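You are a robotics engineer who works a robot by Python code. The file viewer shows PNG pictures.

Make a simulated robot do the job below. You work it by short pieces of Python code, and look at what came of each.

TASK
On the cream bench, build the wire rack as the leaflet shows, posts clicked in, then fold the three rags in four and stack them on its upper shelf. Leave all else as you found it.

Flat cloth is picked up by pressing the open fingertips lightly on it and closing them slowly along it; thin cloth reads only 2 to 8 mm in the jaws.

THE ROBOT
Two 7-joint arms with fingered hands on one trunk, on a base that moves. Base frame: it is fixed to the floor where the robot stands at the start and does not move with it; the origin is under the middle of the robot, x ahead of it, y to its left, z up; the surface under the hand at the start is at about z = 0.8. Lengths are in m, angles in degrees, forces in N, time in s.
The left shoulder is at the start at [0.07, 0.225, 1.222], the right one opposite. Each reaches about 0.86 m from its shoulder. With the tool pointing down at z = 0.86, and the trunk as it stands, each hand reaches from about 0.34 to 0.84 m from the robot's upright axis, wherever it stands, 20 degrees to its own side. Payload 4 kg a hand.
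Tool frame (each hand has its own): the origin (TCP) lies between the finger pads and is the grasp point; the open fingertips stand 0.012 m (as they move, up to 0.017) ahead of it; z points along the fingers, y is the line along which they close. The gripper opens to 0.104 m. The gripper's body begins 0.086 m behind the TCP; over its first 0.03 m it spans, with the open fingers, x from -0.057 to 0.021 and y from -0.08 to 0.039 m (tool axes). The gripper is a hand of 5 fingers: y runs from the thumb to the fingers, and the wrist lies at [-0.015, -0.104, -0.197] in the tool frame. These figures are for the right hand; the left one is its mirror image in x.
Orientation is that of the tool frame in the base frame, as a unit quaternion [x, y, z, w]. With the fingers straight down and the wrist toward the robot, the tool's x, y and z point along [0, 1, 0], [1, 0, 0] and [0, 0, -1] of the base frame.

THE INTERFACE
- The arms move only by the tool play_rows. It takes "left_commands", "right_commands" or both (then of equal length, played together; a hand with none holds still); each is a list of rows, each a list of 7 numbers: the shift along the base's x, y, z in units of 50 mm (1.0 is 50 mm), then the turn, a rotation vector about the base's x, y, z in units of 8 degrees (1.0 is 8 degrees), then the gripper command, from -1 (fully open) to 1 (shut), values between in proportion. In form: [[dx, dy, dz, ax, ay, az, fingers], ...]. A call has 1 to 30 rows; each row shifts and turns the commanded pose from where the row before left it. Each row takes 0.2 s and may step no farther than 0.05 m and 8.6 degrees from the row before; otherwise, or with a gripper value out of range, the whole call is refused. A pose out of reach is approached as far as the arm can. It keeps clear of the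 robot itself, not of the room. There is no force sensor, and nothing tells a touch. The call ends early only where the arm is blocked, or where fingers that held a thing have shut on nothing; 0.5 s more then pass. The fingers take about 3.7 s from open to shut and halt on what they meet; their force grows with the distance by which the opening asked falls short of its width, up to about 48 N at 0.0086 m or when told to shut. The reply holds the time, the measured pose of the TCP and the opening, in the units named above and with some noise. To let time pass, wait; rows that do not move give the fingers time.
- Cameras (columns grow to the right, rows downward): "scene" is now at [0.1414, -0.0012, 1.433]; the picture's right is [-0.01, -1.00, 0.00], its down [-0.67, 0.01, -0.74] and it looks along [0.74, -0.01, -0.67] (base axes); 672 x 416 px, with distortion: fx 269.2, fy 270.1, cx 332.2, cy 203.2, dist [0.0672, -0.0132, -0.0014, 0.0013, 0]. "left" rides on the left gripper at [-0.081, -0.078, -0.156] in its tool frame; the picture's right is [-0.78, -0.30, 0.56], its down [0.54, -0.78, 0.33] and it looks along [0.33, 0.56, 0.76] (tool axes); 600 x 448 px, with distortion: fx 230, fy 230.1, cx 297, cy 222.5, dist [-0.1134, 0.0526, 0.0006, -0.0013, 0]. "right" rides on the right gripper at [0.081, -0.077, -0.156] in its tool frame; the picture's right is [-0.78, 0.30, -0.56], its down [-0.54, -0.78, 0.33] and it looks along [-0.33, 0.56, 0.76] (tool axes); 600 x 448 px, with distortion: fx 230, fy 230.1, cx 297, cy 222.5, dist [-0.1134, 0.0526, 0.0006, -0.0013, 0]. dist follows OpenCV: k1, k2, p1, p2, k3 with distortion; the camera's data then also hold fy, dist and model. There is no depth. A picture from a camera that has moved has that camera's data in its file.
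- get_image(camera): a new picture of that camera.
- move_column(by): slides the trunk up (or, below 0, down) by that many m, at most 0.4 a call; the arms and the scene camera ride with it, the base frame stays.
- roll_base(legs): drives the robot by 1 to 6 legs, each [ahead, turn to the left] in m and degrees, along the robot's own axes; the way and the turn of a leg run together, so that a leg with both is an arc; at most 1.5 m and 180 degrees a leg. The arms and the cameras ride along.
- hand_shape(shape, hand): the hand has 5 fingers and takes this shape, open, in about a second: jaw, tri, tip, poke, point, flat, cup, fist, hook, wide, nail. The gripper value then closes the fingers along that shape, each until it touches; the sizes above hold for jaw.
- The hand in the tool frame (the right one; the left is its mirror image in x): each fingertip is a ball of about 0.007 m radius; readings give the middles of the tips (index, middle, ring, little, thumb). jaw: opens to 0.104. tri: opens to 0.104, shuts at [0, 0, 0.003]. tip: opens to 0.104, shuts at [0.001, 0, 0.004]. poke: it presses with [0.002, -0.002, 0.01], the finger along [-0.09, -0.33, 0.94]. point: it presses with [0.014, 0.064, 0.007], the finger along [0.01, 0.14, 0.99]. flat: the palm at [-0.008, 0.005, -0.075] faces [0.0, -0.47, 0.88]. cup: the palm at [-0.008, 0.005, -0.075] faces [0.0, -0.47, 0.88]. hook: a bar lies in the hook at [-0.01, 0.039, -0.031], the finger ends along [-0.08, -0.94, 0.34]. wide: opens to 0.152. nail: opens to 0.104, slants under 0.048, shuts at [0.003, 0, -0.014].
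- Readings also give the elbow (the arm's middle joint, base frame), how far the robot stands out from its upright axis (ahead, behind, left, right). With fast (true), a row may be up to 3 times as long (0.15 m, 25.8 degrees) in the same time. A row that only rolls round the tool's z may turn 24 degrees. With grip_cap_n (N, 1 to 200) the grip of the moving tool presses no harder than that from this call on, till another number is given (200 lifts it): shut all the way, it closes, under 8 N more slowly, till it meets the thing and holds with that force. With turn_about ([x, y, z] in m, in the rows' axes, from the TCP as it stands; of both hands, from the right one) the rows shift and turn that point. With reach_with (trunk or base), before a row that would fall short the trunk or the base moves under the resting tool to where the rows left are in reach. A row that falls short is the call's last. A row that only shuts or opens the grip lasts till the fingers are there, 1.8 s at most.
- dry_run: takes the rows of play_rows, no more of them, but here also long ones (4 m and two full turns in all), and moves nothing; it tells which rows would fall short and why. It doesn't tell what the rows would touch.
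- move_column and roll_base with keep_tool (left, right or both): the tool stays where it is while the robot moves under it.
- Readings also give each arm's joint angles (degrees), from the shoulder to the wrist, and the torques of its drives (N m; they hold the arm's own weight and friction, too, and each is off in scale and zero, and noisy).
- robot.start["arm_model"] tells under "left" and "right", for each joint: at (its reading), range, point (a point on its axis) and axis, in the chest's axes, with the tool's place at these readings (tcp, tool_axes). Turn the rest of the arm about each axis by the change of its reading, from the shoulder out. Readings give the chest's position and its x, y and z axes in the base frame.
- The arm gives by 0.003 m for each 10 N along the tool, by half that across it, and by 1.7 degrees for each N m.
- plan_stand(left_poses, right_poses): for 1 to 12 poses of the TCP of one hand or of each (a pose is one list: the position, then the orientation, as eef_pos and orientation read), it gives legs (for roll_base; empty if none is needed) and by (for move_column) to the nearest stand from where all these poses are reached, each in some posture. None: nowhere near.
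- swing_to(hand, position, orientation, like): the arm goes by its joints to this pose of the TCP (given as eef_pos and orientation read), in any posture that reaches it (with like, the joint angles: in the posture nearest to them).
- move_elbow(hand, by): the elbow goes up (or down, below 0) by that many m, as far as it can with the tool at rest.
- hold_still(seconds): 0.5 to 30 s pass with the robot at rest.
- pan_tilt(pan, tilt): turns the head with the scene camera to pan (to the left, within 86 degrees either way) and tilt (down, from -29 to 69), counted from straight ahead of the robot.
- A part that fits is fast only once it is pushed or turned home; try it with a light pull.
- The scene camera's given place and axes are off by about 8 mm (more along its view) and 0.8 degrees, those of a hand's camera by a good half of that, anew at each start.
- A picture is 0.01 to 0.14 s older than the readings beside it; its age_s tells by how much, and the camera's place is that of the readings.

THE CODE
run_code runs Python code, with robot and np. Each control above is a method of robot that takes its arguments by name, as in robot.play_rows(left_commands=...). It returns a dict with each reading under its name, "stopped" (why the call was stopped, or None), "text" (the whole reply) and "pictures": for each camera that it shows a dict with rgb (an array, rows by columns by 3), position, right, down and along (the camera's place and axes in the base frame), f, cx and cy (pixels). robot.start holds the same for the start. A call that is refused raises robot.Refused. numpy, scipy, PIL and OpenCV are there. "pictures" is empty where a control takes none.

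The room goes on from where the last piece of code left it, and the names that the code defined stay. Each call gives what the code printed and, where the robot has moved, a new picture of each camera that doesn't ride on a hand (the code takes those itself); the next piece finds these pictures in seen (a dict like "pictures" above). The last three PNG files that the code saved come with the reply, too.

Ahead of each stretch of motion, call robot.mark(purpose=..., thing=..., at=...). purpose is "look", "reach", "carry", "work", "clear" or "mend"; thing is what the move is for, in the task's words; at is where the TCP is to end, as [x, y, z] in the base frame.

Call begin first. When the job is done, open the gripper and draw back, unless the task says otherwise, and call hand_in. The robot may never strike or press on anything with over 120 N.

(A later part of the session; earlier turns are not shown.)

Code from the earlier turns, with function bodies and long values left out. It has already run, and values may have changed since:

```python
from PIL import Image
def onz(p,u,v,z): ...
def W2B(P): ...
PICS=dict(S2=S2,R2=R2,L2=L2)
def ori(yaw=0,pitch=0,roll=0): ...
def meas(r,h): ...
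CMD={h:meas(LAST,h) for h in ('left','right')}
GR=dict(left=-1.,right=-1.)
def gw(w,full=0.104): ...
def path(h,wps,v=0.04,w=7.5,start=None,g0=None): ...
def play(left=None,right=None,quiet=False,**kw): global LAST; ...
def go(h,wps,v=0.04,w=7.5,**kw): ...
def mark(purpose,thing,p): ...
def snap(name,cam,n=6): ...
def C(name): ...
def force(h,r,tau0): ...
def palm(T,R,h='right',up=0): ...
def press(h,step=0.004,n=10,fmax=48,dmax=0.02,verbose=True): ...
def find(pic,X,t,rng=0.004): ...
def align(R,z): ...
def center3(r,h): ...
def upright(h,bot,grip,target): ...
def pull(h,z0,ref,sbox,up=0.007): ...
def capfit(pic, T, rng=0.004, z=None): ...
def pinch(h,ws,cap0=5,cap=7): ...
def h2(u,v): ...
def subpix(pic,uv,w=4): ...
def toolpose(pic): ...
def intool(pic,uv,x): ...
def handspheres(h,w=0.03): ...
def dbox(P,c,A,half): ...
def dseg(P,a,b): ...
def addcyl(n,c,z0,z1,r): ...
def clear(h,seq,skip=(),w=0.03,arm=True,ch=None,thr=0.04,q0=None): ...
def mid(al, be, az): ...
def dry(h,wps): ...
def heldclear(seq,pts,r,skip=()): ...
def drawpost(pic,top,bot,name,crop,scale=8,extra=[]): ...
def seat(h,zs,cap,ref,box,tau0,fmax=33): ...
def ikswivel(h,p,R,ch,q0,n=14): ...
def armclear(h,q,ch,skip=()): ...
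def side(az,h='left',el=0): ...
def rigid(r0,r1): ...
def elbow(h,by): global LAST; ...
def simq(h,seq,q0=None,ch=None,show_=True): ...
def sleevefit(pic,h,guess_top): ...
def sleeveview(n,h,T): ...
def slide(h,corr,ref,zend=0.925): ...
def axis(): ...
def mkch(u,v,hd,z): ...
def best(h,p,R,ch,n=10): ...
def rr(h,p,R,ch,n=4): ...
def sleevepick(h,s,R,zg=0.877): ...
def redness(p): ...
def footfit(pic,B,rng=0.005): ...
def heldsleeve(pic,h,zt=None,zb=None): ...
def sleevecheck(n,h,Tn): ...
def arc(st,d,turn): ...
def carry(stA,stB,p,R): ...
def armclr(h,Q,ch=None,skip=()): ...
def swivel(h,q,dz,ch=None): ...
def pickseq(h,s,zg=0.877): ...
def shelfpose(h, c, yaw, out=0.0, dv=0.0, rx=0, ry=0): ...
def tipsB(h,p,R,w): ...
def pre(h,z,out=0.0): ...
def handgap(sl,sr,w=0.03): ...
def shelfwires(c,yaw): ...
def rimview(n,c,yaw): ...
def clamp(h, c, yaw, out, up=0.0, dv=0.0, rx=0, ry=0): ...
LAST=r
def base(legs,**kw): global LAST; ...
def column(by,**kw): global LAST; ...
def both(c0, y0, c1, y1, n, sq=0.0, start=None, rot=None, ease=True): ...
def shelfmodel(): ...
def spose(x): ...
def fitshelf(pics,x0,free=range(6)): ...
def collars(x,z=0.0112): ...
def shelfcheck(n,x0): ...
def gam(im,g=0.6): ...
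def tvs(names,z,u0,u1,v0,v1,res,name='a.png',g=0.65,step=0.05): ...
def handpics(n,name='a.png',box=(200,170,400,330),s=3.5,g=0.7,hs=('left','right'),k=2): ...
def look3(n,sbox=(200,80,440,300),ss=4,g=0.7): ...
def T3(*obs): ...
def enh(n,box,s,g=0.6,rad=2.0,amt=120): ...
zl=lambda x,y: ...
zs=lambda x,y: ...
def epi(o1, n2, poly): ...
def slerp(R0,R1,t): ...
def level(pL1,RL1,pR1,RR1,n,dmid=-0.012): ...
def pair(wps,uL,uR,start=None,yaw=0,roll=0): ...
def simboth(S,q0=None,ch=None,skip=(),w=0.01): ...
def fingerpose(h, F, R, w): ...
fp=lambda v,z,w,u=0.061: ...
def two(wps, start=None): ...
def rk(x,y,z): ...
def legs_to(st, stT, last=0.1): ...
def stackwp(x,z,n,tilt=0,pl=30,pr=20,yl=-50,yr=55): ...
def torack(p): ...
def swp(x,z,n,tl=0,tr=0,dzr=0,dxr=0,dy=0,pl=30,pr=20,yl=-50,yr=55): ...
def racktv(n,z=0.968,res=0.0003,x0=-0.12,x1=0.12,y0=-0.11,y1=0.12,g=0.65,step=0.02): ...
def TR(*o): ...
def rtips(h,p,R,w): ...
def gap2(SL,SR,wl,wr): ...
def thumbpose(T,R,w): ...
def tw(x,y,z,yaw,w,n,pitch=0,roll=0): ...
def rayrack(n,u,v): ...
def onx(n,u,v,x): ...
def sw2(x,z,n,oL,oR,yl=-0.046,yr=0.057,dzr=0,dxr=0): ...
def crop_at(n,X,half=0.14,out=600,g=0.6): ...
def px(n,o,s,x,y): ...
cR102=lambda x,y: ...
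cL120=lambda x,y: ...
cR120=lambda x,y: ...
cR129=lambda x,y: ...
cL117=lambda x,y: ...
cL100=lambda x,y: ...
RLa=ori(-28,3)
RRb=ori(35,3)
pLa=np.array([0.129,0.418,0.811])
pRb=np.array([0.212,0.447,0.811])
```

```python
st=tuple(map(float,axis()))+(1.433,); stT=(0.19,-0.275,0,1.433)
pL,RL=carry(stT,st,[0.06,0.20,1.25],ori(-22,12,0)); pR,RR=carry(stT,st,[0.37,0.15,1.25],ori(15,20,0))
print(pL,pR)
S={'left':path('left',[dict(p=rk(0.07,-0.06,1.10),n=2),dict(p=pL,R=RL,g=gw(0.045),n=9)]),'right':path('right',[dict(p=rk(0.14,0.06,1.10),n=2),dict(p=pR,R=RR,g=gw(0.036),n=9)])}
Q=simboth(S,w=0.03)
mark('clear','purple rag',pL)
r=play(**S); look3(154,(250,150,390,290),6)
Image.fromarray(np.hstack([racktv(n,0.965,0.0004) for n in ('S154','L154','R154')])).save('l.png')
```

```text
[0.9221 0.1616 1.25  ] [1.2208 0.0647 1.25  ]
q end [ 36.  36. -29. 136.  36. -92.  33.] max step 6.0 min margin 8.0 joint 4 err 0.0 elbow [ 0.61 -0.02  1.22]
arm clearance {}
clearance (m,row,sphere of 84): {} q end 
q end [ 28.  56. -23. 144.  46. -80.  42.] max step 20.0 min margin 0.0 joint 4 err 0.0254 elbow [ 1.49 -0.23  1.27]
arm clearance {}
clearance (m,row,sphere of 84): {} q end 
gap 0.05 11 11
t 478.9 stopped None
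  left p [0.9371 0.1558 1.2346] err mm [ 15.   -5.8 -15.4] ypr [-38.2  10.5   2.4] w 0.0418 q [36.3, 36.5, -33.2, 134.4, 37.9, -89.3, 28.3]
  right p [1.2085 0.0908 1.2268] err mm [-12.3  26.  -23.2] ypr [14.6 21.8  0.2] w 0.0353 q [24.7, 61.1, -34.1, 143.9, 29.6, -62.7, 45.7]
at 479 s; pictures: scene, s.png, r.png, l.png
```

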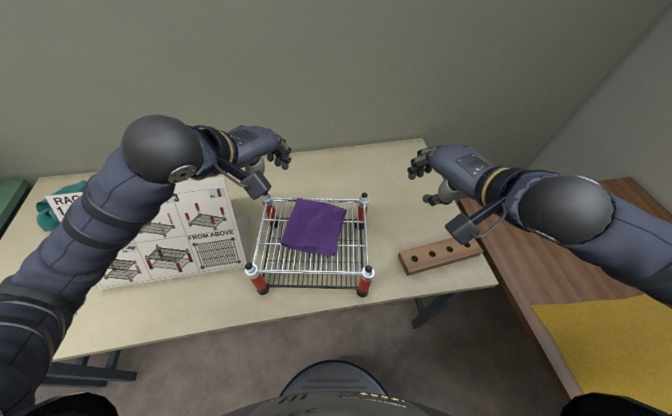

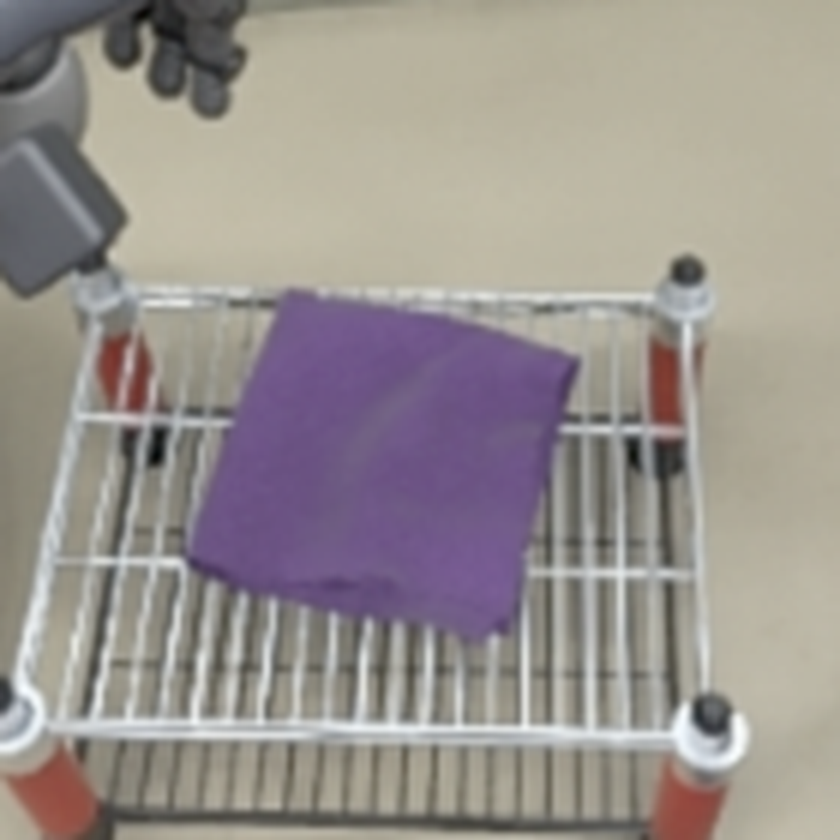

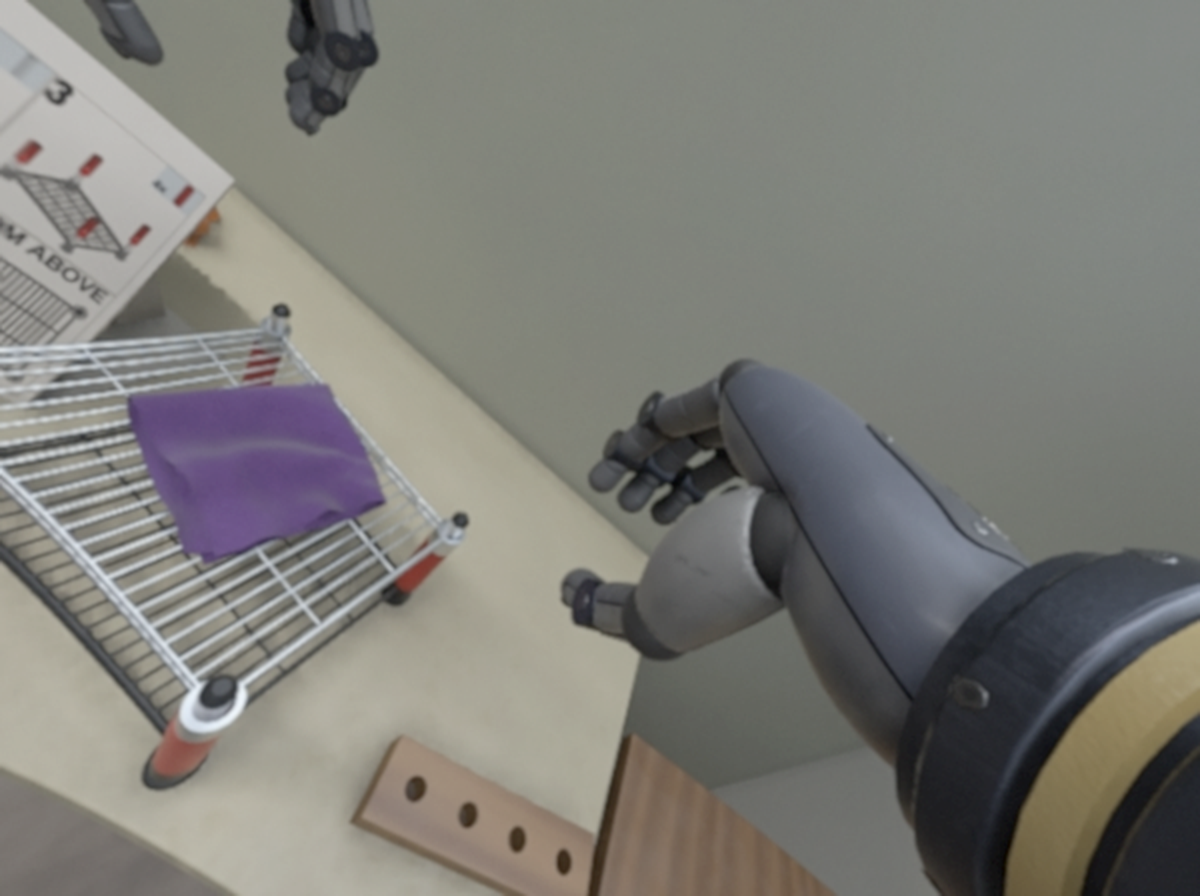

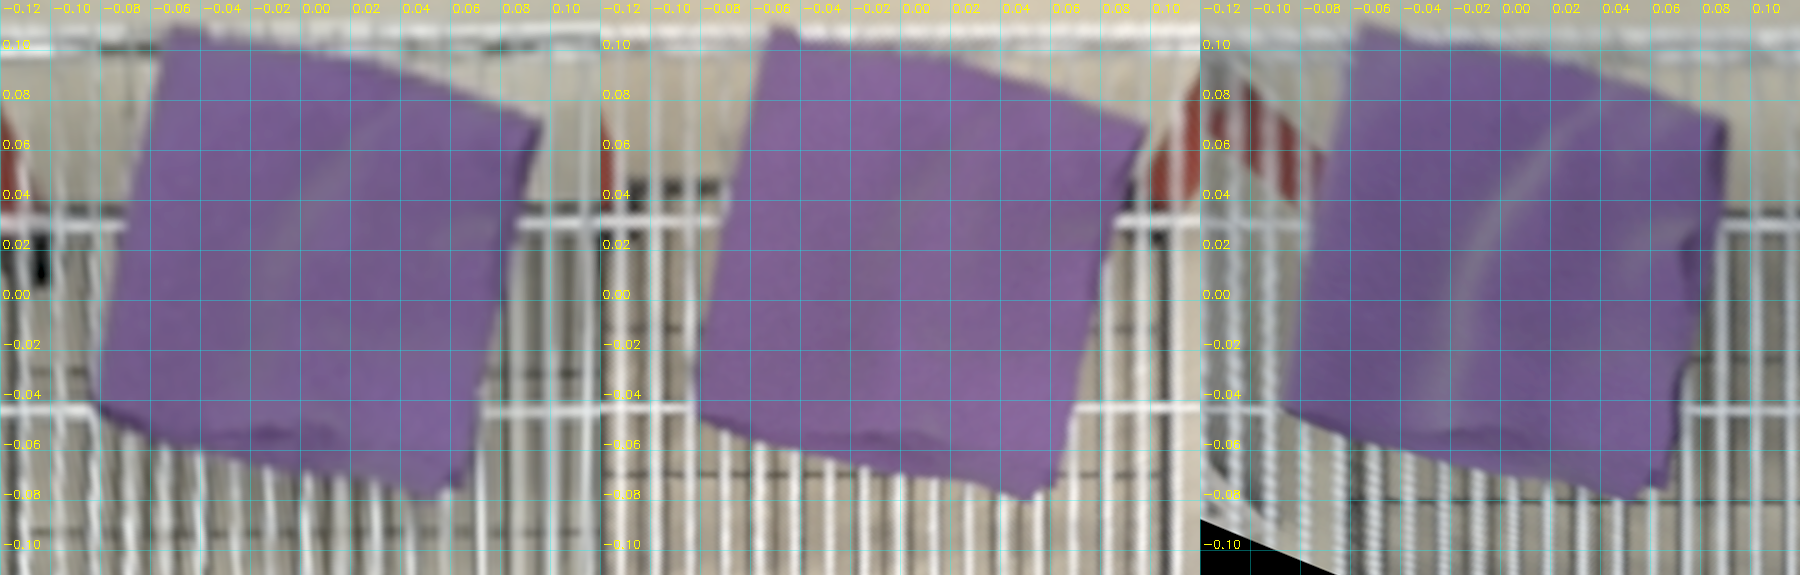

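```python
PUR=dict(c=(0.006,0.015),yaw=-12)
for h in CMD: CMD[h]=meas(LAST,h)
legs=legs_to(np.array(st[:3]),stT[:3],0.10); print(legs)
s=st[:3]
for l in legs: s=arc(s,*l); print(np.round(s,3))
print(robot.dry_run(left_commands=[[0,0,0,0,0,0,GR['left']]],right_commands=[[0,0,0,0,0,0,GR['right']]])['text'][:600])
```

```text
[[0, 99.62076245623196], [0.7239518538506468, 0], [0.1, -90.82076245623196]]
[ 0.978 -0.328 90.821]
[ 0.254 -0.338 90.821]
[ 0.19  -0.275  0.   ]
every row is in reach
left fingertips at the last pose, as now bent (base frame): [[0.97, -0.569, 1.236], [0.97, -0.552, 1.236], [0.971, -0.535, 1.241], [0.971, -0.522, 1.254], [0.914, -0.561, 1.227]]
right fingertips at the last pose, as now bent (base frame): [[1.06, -0.797, 1.231], [1.073, -0.808, 1.231], [1.086, -0.819, 1.235], [1.095, -0.83, 1.247], [1.036, -0.837, 1.215]]
at 479 s; pictures: scene
```

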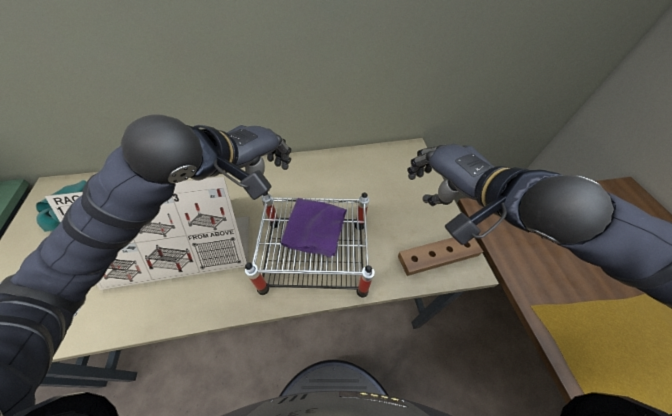

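```python
mark('reach','teal rag',[0.129,0.418,0.811])
r=base(legs); print(axis())
r=column(-0.135); print(axis(),W2B(r['chest_position']) if 'chest_position' in r else [k for k in r.keys()])
for h in CMD: print(h,CMD[h][0].round(3),meas(LAST,h)[0].round(3))
```

```text
t 491.0 stopped None
left B [0.0654 0.1899 1.2346] w 0.0418 q [36.4, 36.4, -33.3, 134.3, 38.0, -89.4, 28.2] elb [-0.2341 -0.0315  1.224 ]
right B [0.3429 0.1646 1.2265] w 0.0353 q [24.9, 60.6, -34.2, 143.9, 29.2, -63.5, 45.8] elb [ 0.6837 -0.13    1.284 ]
base [ 0.1712 -0.2808] hd -0.5 chest z 1.4329
(np.float64(0.17116173611009608), np.float64(-0.2808314442717871), np.float64(-0.5))
t 493.2 stopped None
left B [0.066  0.1903 1.1003] w 0.0418 q [36.5, 36.4, -33.3, 134.3, 38.0, -89.4, 28.2] elb [-0.2341 -0.0315  1.089 ]
right B [0.3432 0.1645 1.0923] w 0.0353 q [24.9, 60.6, -34.1, 144.0, 29.3, -63.6, 45.8] elb [ 0.6837 -0.13    1.149 ]
base [ 0.1712 -0.2809] hd -0.5 chest z 1.2982
(np.float64(0.17124232893832092), np.float64(-0.280890645589667), np.float64(-0.5)) ['stopped', 'text', 'time', 'left_eef_pos', 'left_orientation', 'left_gripper_width', 'left_shape', 'left_fingertips', 'left_joint angles', 'left_joint torques', 'left_elbow', 'right_eef_pos', 'right_orientation', 'right_gripper_width', 'right_shape', 'right_fingertips', 'right_joint angles', 'right_joint torques', 'right_elbow', 'trunk travel left (down, up)', 'robot x, y, heading', 'stands out', 'chest position', 'chest axes', 'head pan, tilt', 'pictures']
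left [0.065 0.19  1.1  ] [0.066 0.19  1.1  ]
right [0.343 0.164 1.092] [0.343 0.164 1.092]
at 493 s; pictures: scene
```

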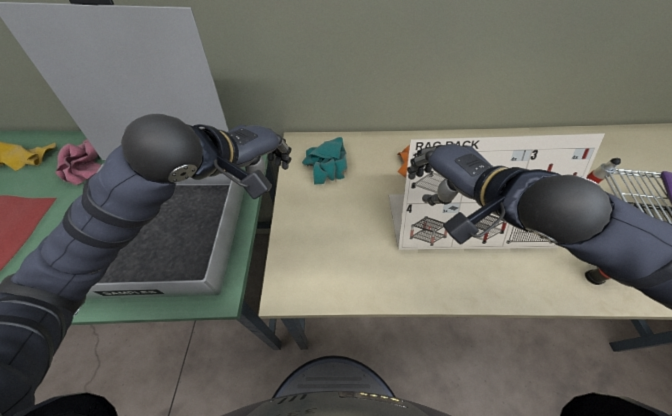

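```python
RLa=ori(-22,3)
SL=path('left',[dict(p=[0.10,0.33,0.95],R=ori(-22,6),n=5),dict(p=[0.122,0.395,0.865],R=RLa,n=3)])
Q=simboth({'left':SL},w=0.045)
simq('left',[(np.array([0.129,0.418,0.811]),RLa,1)],Q['left'][-1])
r=play(left=SL); look3(155,(290,120,370,200),10); Image.fromarray(enh('L155',(230,120,400,330),5)).save('l.png')
```

```text
q end [ 44.  10. -45.  62.  27. -51.  14.] max step 12.0 min margin 15.0 joint 4 err 0.0 elbow [-0.09  0.03  1.07]
arm clearance {}
clearance (m,row,sphere of 84): {} q end 
q end [ 47.   3. -46.  39.  30. -38.   6.] max step 22.0 min margin 26.0 joint 2 err 0.0 elbow [-0.05  0.04  1.08]
t 495.6 stopped None
  left p [0.1227 0.3953 0.8651] err mm [0.7 0.3 0.1] ypr [-22.2   2.9   0.2] w 0.0445 q [43.5, 10.1, -44.9, 61.4, 26.6, -51.4, 13.1]
at 496 s; pictures: scene, s.png, r.png, l.png
```

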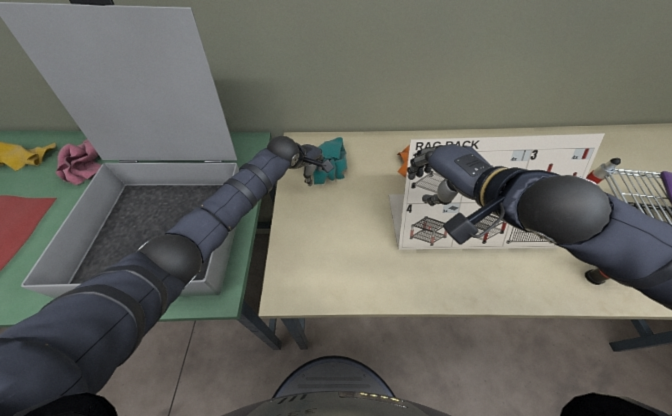

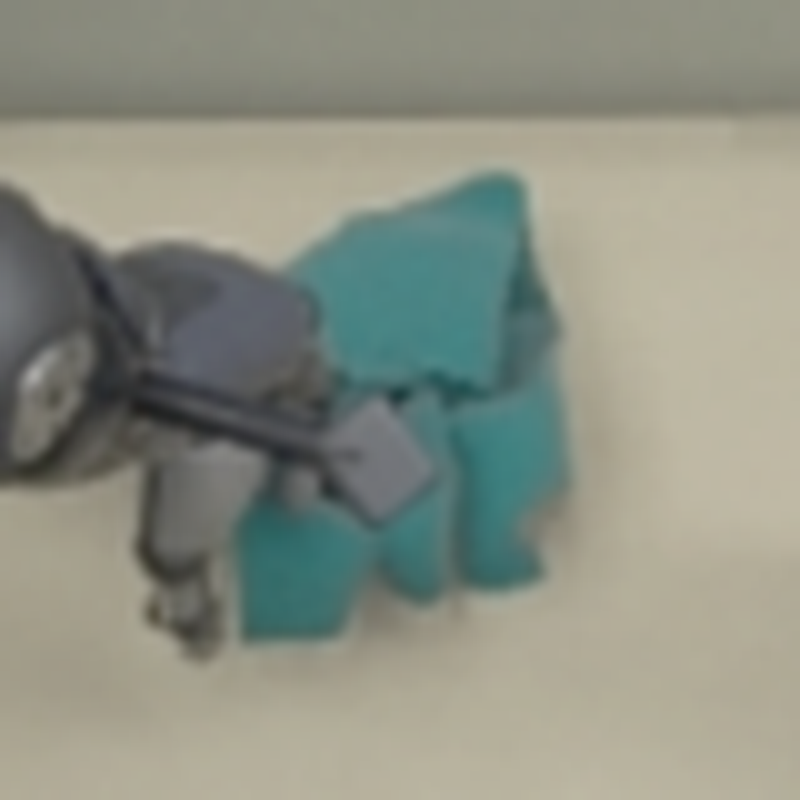

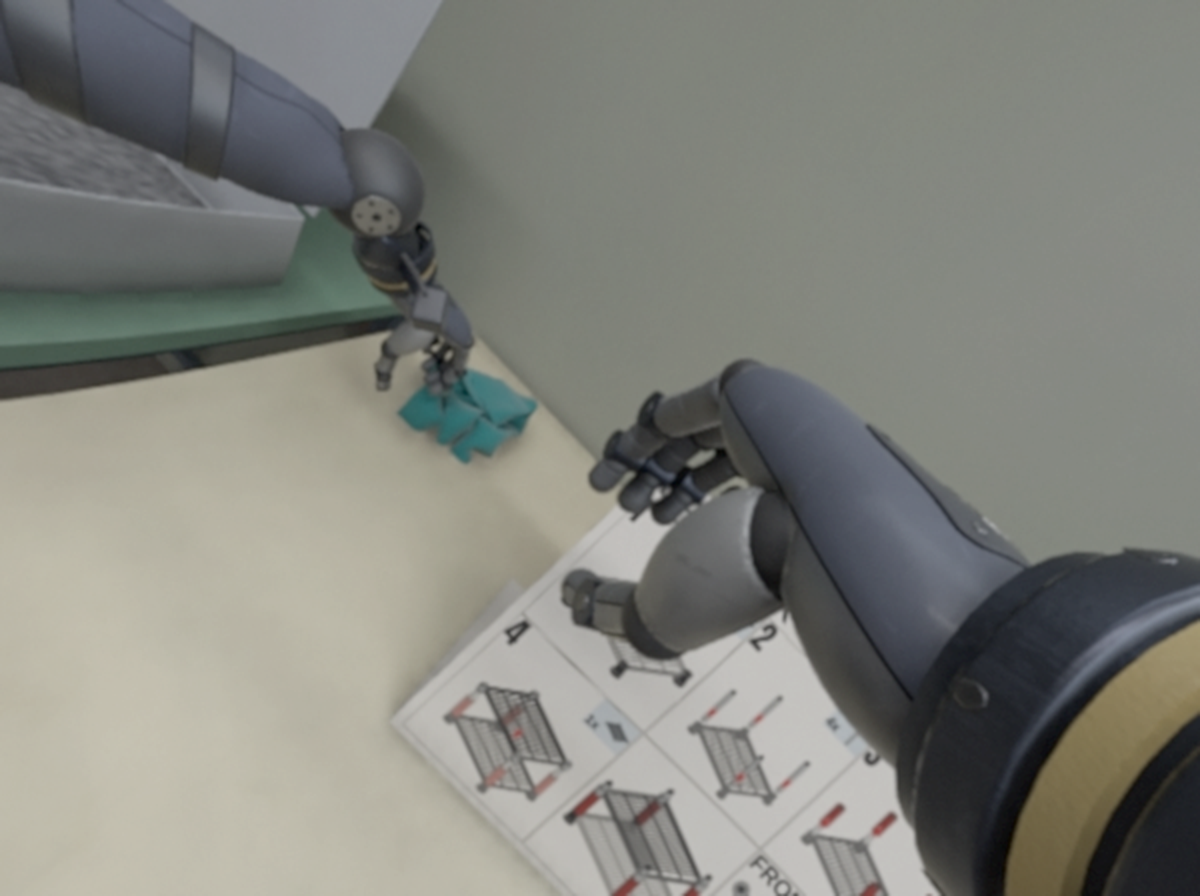

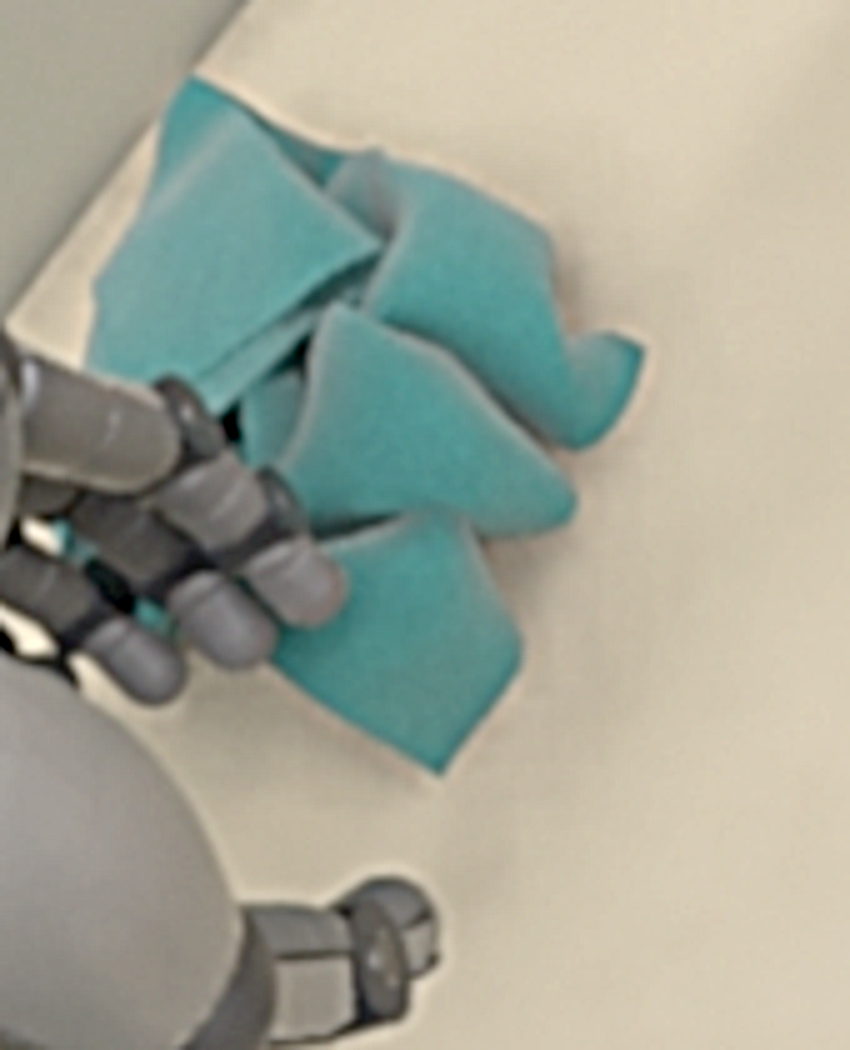

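```python
a=('L155',230+440/5,120+775/5); print(T3(a,('R155',398/2,413/2),('S155',290+24.2,120+64.2)), W2B(onz(C('L155'),a[1],a[2],0.803)))
print('A2',W2B(onz(C('L155'),230+521/5,120+660/5,0.803)))
print('lefthem',[W2B(onz(C('L155'),230+275/5,120+660/5,z)).round(3) for z in (0.82,0.83,0.84)])
print('ridge',[W2B(onz(C('L155'),230+450/5,120+515/5,z)).round(3) for z in (0.82,0.83,0.84)])
pLa=np.array([0.1295,0.4155,0.8105]); print(tipsB('left',pLa,ori(-18,2),0.042).round(4))
```

```text
(array([0.1219, 0.4091, 0.805 ]), [[0.2, -1.4], [-0.7, -0.2], [0.0, -0.1]]) [0.1202 0.4095 0.803 ]
A2 [0.1499 0.4118 0.803 ]
lefthem [array([0.115, 0.451, 0.82 ]), array([0.118, 0.442, 0.83 ]), array([0.12 , 0.434, 0.84 ])]
ridge [array([0.165, 0.437, 0.82 ]), array([0.165, 0.43 , 0.83 ]), array([0.165, 0.422, 0.84 ])]
[[0.1439 0.4404 0.8075]
 [0.1277 0.4456 0.8075]
 [0.1128 0.4514 0.8115]
 [0.1206 0.388  0.8065]]
at 496 s; pictures: none, as the robot has not moved
```

```python
RLa=ori(-18,2); pLa=np.array([0.1265,0.410,0.8105])
r=go('left',[dict(p=pLa+[0,0,0.03],R=RLa,g=gw(0.042),n=2),dict(p=pLa,n=4)])
print(force('left') if 'force' in globals() and False else '', W2B(np.array(r['left_fingertips'])).round(4))
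handpics(156,'a.png',(220,150,400,350),4.5)
```

```text
t 497.3 stopped None
  left p [0.1274 0.4106 0.8127] err mm [0.9 0.6 2.2] ypr [-18.2   2.   -0.1] w 0.0426 q [45.5, 3.3, -44.6, 43.6, 23.9, -41.5, 13.7]
 [[-0.0991 -0.2585  0.004 ]
 [-0.0895 -0.2447  0.0048]
 [-0.0795 -0.23    0.0004]
 [-0.0738 -0.2173 -0.0121]
 [-0.0493 -0.2863  0.0029]]
at 497 s; pictures: scene, a.png
```

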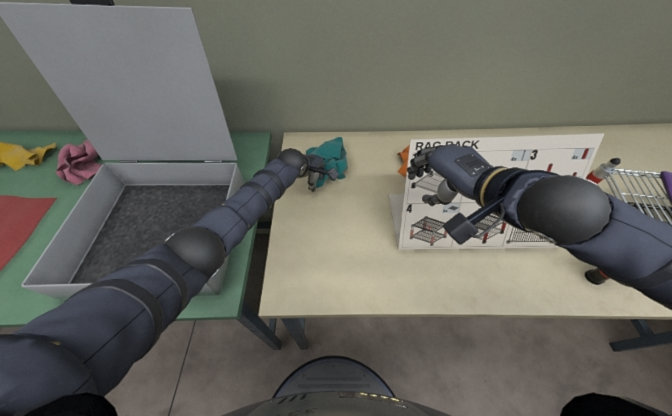

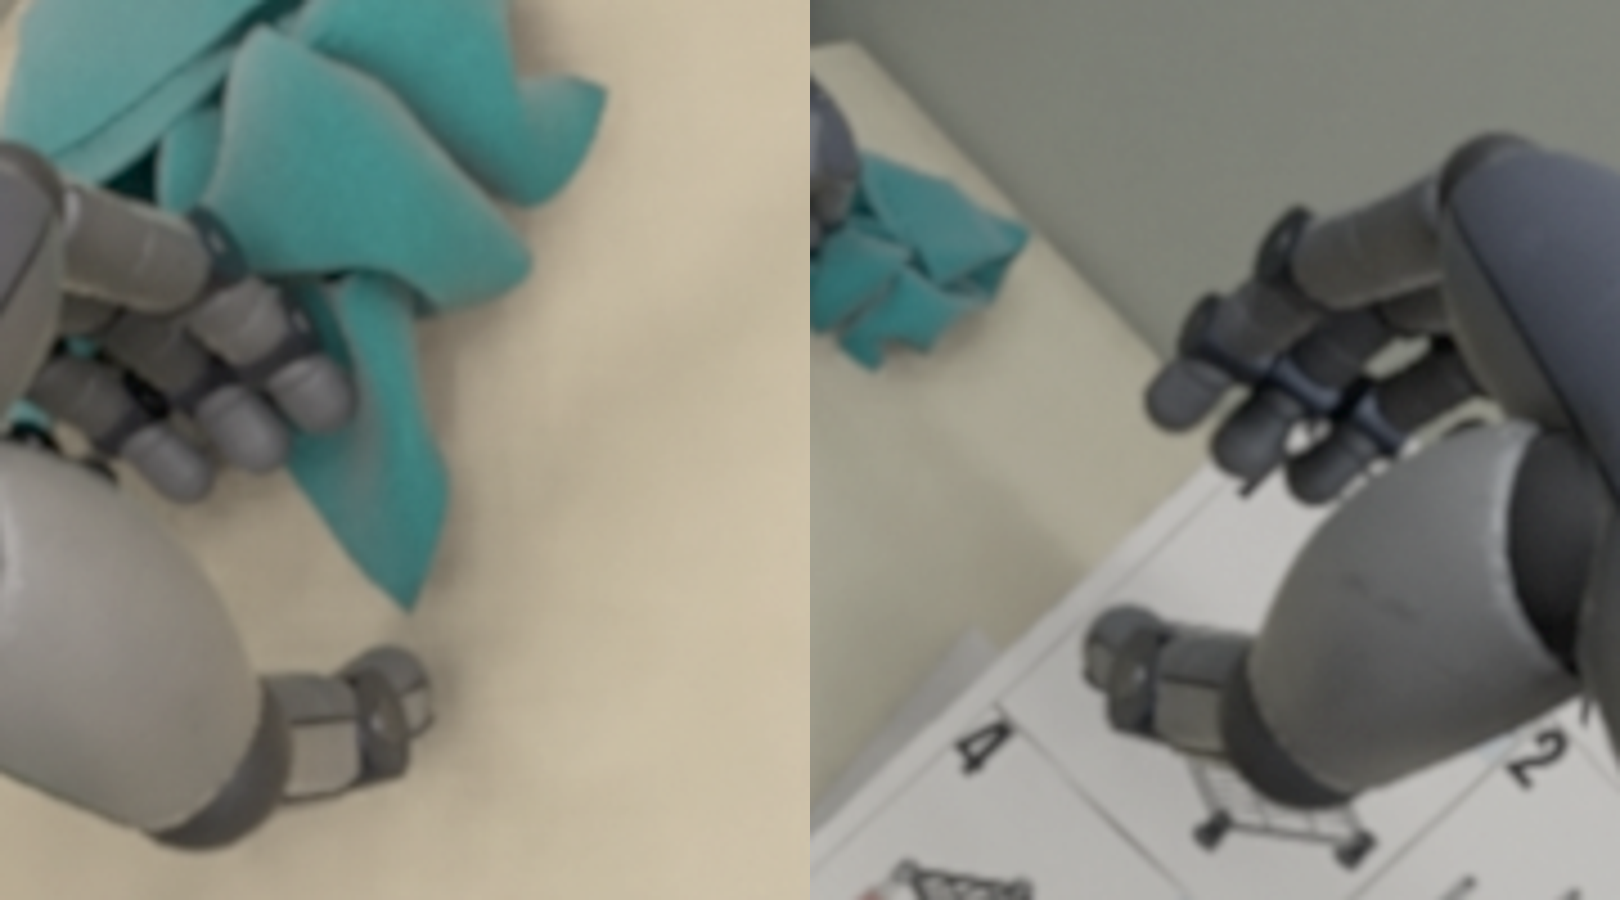

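```python
r=go('left',[dict(g=gw(0.006),n=8),dict(g=1,gnow=True,n=1)],grip_cap_n=20)
handpics(157,'a.png',(220,150,400,350),4.5)
```

```text
t 499.6 stopped None
  left p [0.127  0.4104 0.8115] err mm [0.5 0.4 1. ] ypr [-18.2   2.   -0.1] w 0.0106 q [45.3, 3.3, -44.6, 43.7, 23.8, -41.3, 13.8]
at 500 s; pictures: scene, a.png
```

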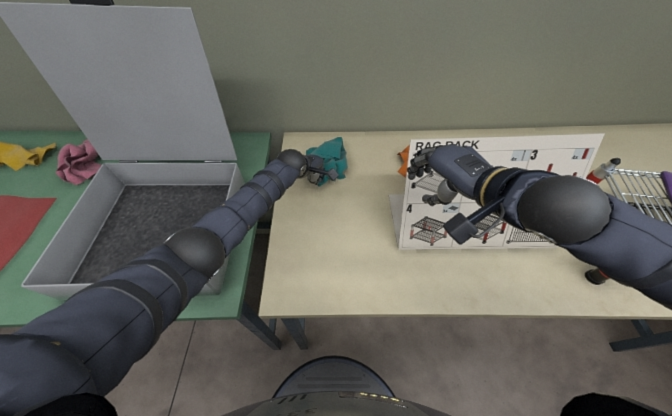

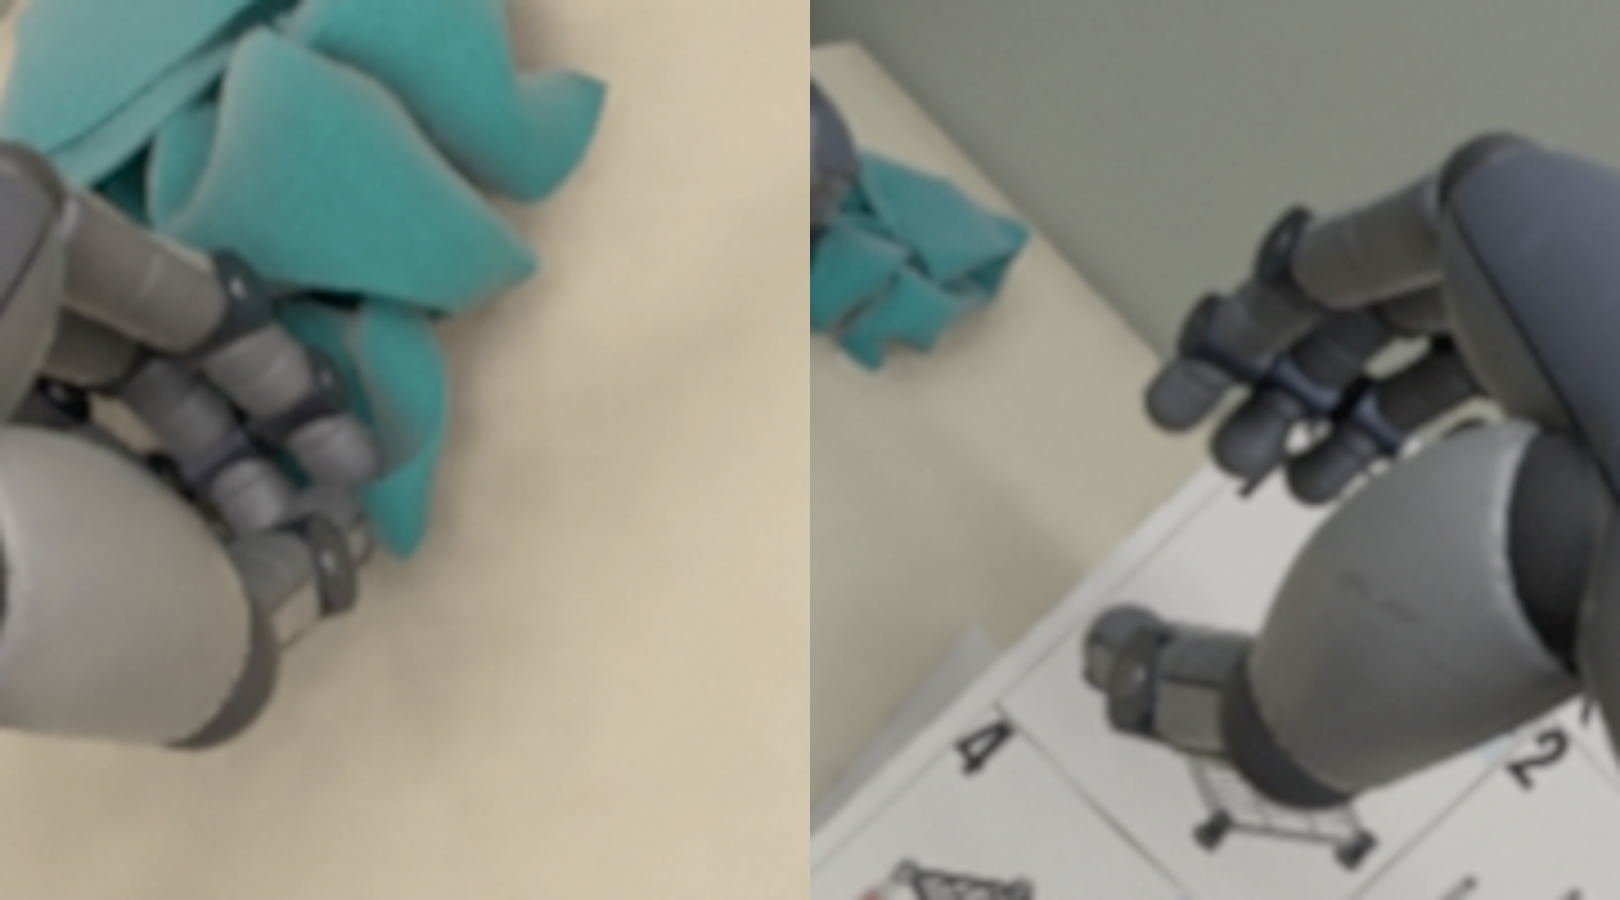

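```python
r=robot.get_image(camera='left'); print({k:v for k,v in r.items() if 'left' in k and k in ('left_gripper_width','left_fingertips')}); print(r['text'][:300])
snap('L158','left',4); snap('R158','right',4)
Image.fromarray(np.hstack([enh('L158',(260,205,340,285),11),enh('R158',(175,165,255,245),11)])).save('a.png')
```

```text
{}
taken
at 500 s; pictures: a.png
```

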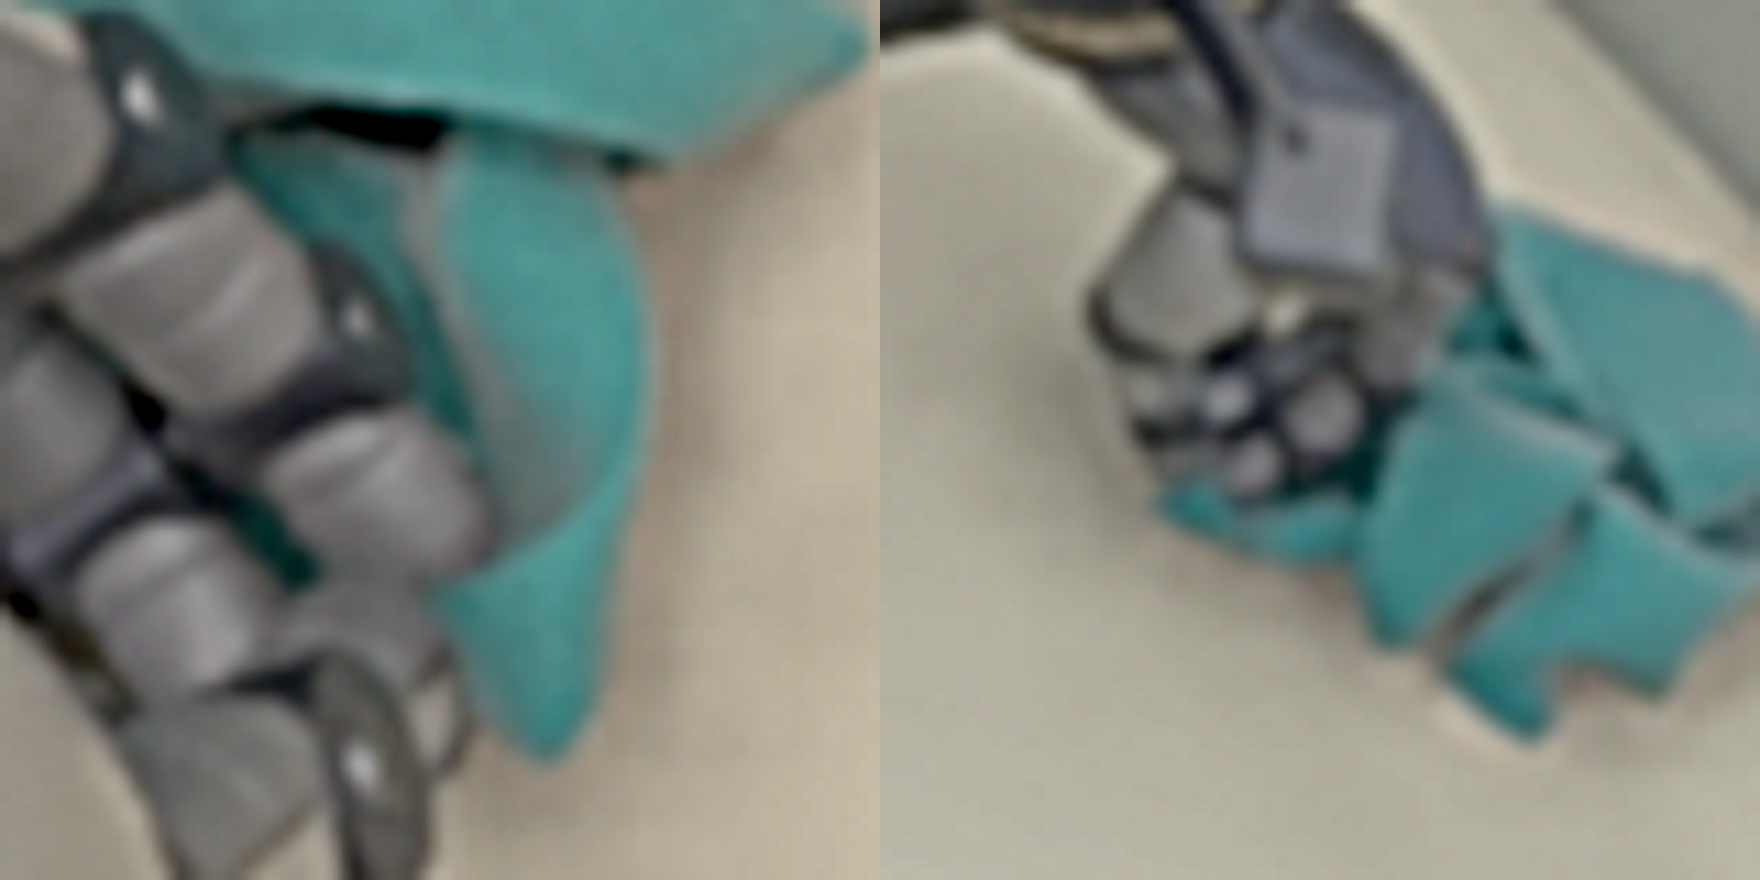

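```python
print(T3(('L158',309.5,274.5),('R158',200,210.9)))
mark('mend','teal rag',[0.13,0.40,0.83])
r=go('left',[dict(p=pLa+[0,-0.004,0.008],g=gw(0.012),n=1),dict(p=pLa+[0.002,-0.012,0.028],g=gw(0.04),n=4)])
snap('L159','left',4); snap('R159','right',4); snap('S159','scene',3)
Image.fromarray(np.hstack([enh('L159',(250,185,350,285),9),enh('R159',(175,165,255,245),11.25)])).save('a.png')
```

```text
(array([0.1367, 0.3962, 0.8114]), [[0.8, -1.7], [-0.5, -0.4]])
t 501.1 stopped None
  left p [0.1288 0.3983 0.8377] err mm [ 0.3  0.3 -0.8] ypr [-18.2   2.    0. ] w 0.0384 q [43.2, 6.4, -44.3, 54.8, 21.8, -48.6, 17.1]
at 501 s; pictures: scene, a.png
```

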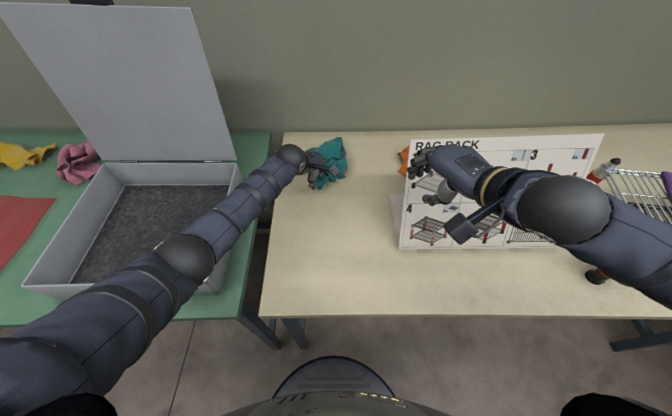

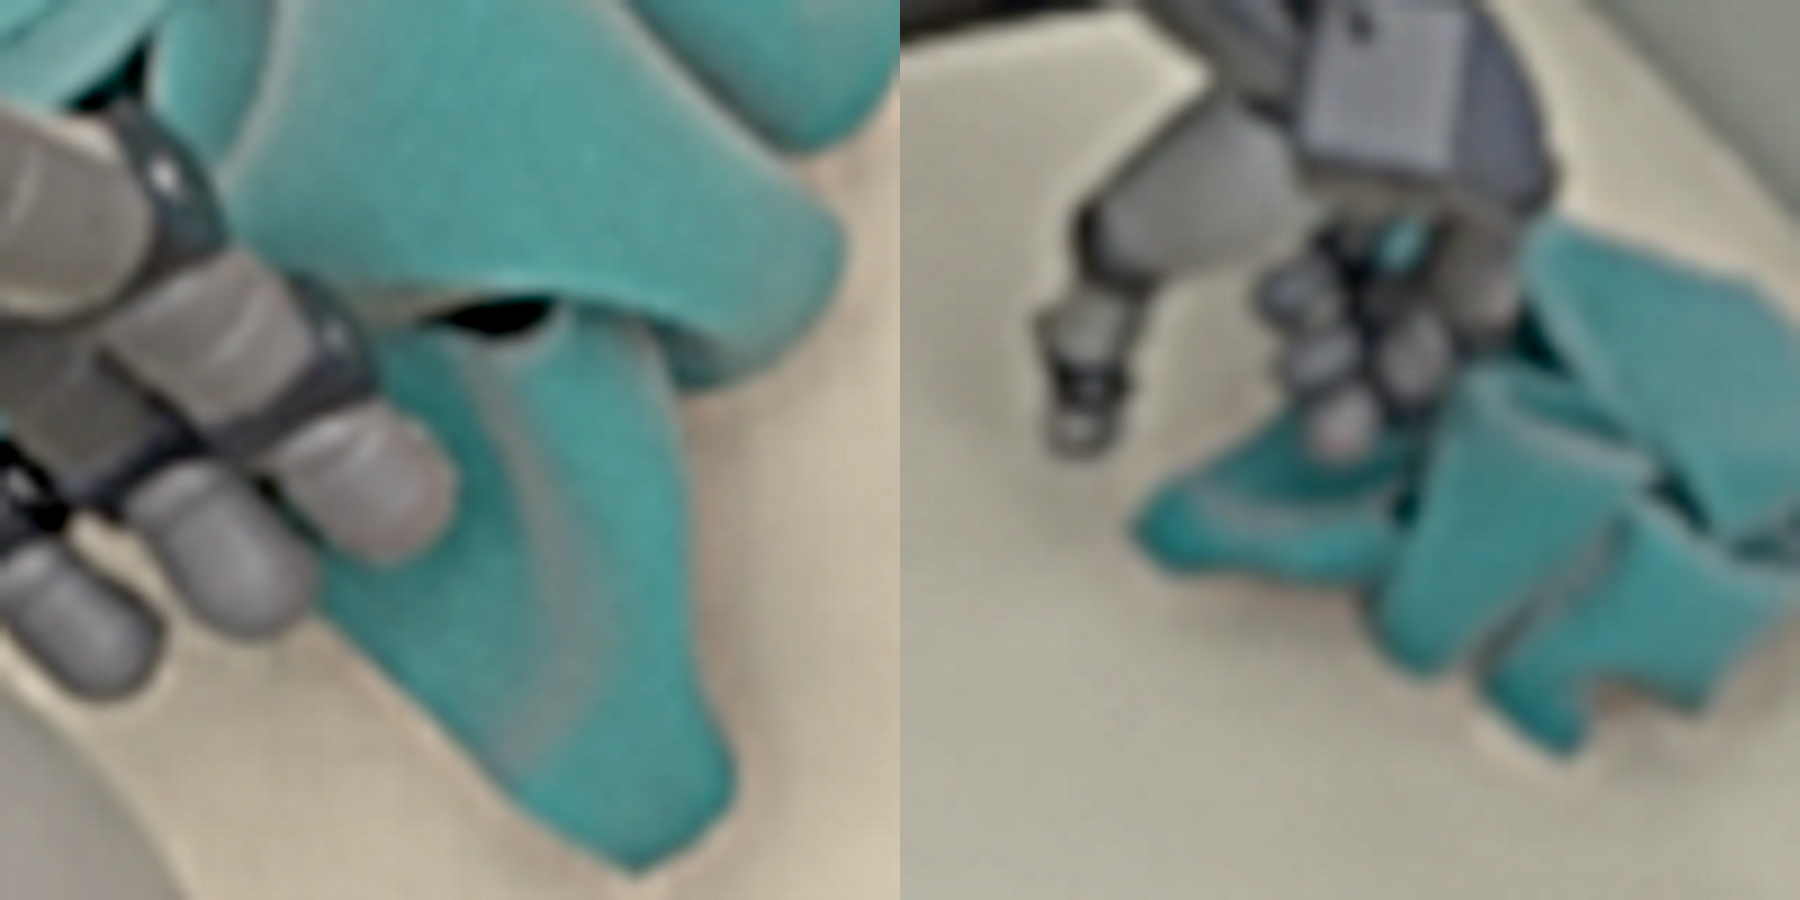

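```python
print('tip',T3(('L159',320.6,282.2),('R159',195.4,212.1)))
print('tip2',T3(('L159',250+735/9,185+785/9),('R159',175+275/11.25,165+572/11.25)))
print('root',T3(('L159',250+680/9,185+400/9),('R159',175+465/11.25,165+580/11.25)))
tvs(['L159','R159','S159'],0.805,0.08,0.20,0.36,0.48,0.0002,'a.png',step=0.02)
```

```text
tip (array([0.1321, 0.3891, 0.8053]), [[0.6, -1.3], [-0.5, -0.3]])
tip2 (array([0.1468, 0.3859, 0.8097]), [[0.6, -1.7], [-0.6, -0.3]])
root (array([0.17  , 0.4164, 0.8168]), [[-0.1, -2.0], [-0.8, -0.1]])
at 501 s; pictures: a.png
```

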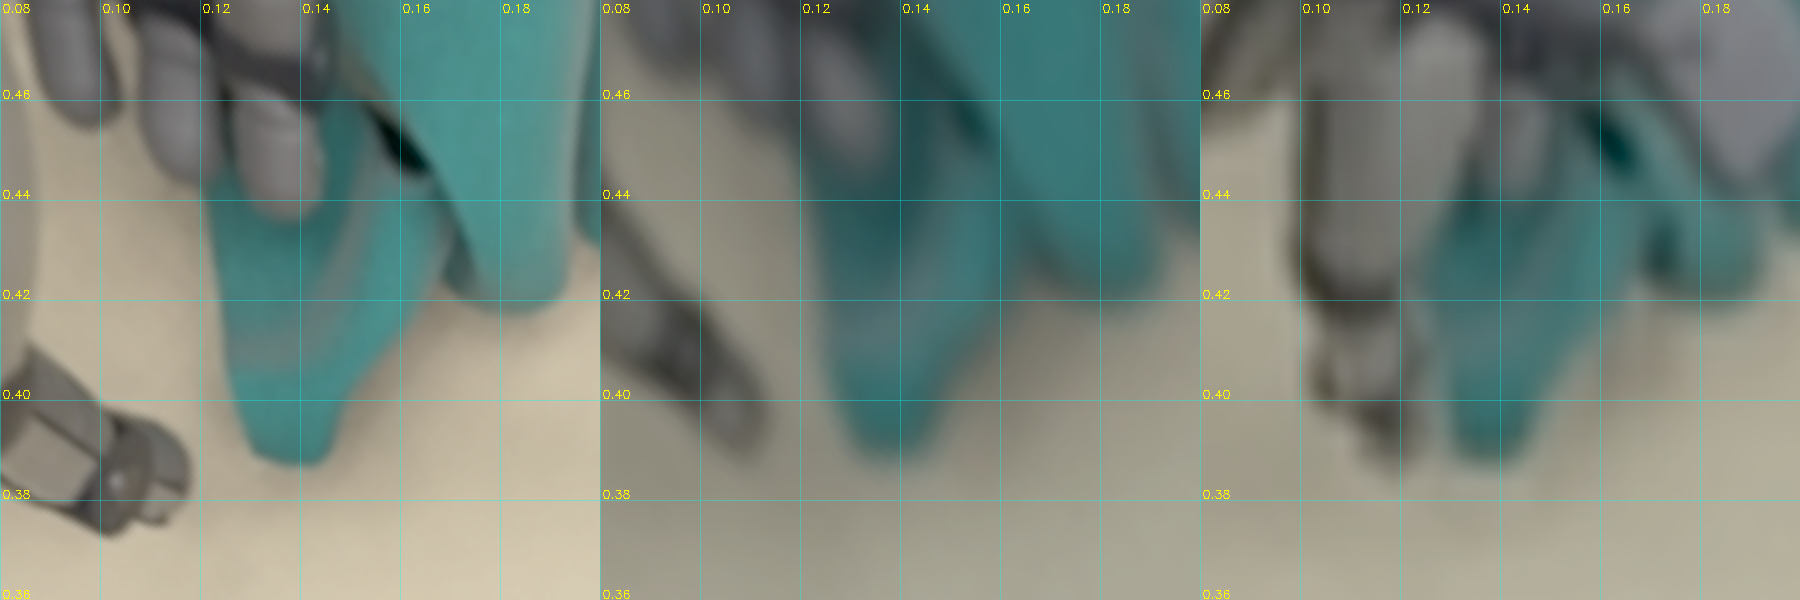

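```python
for yaw,roll in ((-75,0),(-75,10),(-70,15),(-65,10),(-75,20)):
    R=ori(yaw,0,roll); p=np.array([0.137,0.402,0.8095])
    SL=path('left',[dict(p=p+[0,0,0.02],R=R,n=6),dict(p=p,n=2)]); print(yaw,roll,tipsB('left',p,R,0.04).round(3).tolist()); simq('left',SL)
```

```text
-75 0 [[0.165, 0.403, 0.806], [0.16, 0.42, 0.806], [0.157, 0.435, 0.81], [0.11, 0.395, 0.806]]
q end [ 60.  -5. -35.   7.  71. -49. -86.] max step 16.0 min margin 5.0 joint 4 err 0.0189 elbow [-0.01  0.08  1.15]
-75 10 [[0.164, 0.404, 0.805], [0.16, 0.42, 0.807], [0.157, 0.435, 0.814], [0.11, 0.395, 0.807]]
q end [ 60.  -5. -39.   7.  74. -47. -90.] max step 13.0 min margin 5.0 joint 4 err 0.0008 elbow [-0.    0.08  1.15]
-70 15 [[0.164, 0.407, 0.804], [0.158, 0.422, 0.808], [0.154, 0.436, 0.816], [0.11, 0.393, 0.807]]
q end [ 51.   4. -49.  34.  65. -42. -67.] max step 11.0 min margin 27.0 joint 2 err 0.0 elbow [-0.05  0.05  1.1 ]
-65 10 [[0.164, 0.409, 0.805], [0.157, 0.424, 0.807], [0.151, 0.438, 0.814], [0.111, 0.391, 0.807]]
q end [ 52.   1. -45.  29.  64. -44. -63.] max step 12.0 min margin 24.0 joint 2 err 0.0 elbow [-0.04  0.06  1.11]
-75 20 [[0.164, 0.405, 0.804], [0.16, 0.42, 0.81], [0.157, 0.434, 0.819], [0.11, 0.396, 0.807]]
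q end [ 49.   6. -52.  38.  67. -40. -72.] max step 12.0 min margin 29.0 joint 2 err 0.0 elbow [-0.06  0.05  1.09]
at 501 s; pictures: none, as the robot has not moved
```

```python
R=ori(-72,2.5,15); p=np.array([0.1375,0.402,0.8102]); print(tipsB('left',p,R,0.04).round(4).tolist())
r=go('left',[dict(p=p+[0,0,0.022],R=R,n=7),dict(p=p,n=3)])
snap('L160','left',2); 
r=go('left',[dict(g=gw(0.006),n=7),dict(g=1,gnow=True,n=2)],grip_cap_n=20)
snap('L161','left',3); snap('R161','right',3)
Image.fromarray(np.hstack([enh('L160',(250,205,350,325),6),enh('L161',(250,205,350,325),6),enh('R161',(175,165,255,245),9)])).save('a.png')
```

```text
[[0.1648, 0.4059, 0.806], [0.1596, 0.4214, 0.8104], [0.1558, 0.4354, 0.8184], [0.1108, 0.3941, 0.8061]]
t 503.8 stopped None
  left p [0.1392 0.4028 0.8134] err mm [1.7 0.8 3.2] ypr [-72.1   2.5  15.4] w 0.0395 q [50.6, 4.1, -48.3, 33.4, 70.9, -41.8, -72.8]
t 507.6 stopped None
  left p [0.1395 0.4029 0.8132] err mm [2.  0.9 3. ] ypr [-72.1   2.8  15.2] w 0.0061 q [50.5, 4.2, -48.1, 33.5, 71.2, -41.8, -73.1]
at 508 s; pictures: scene, a.png
```

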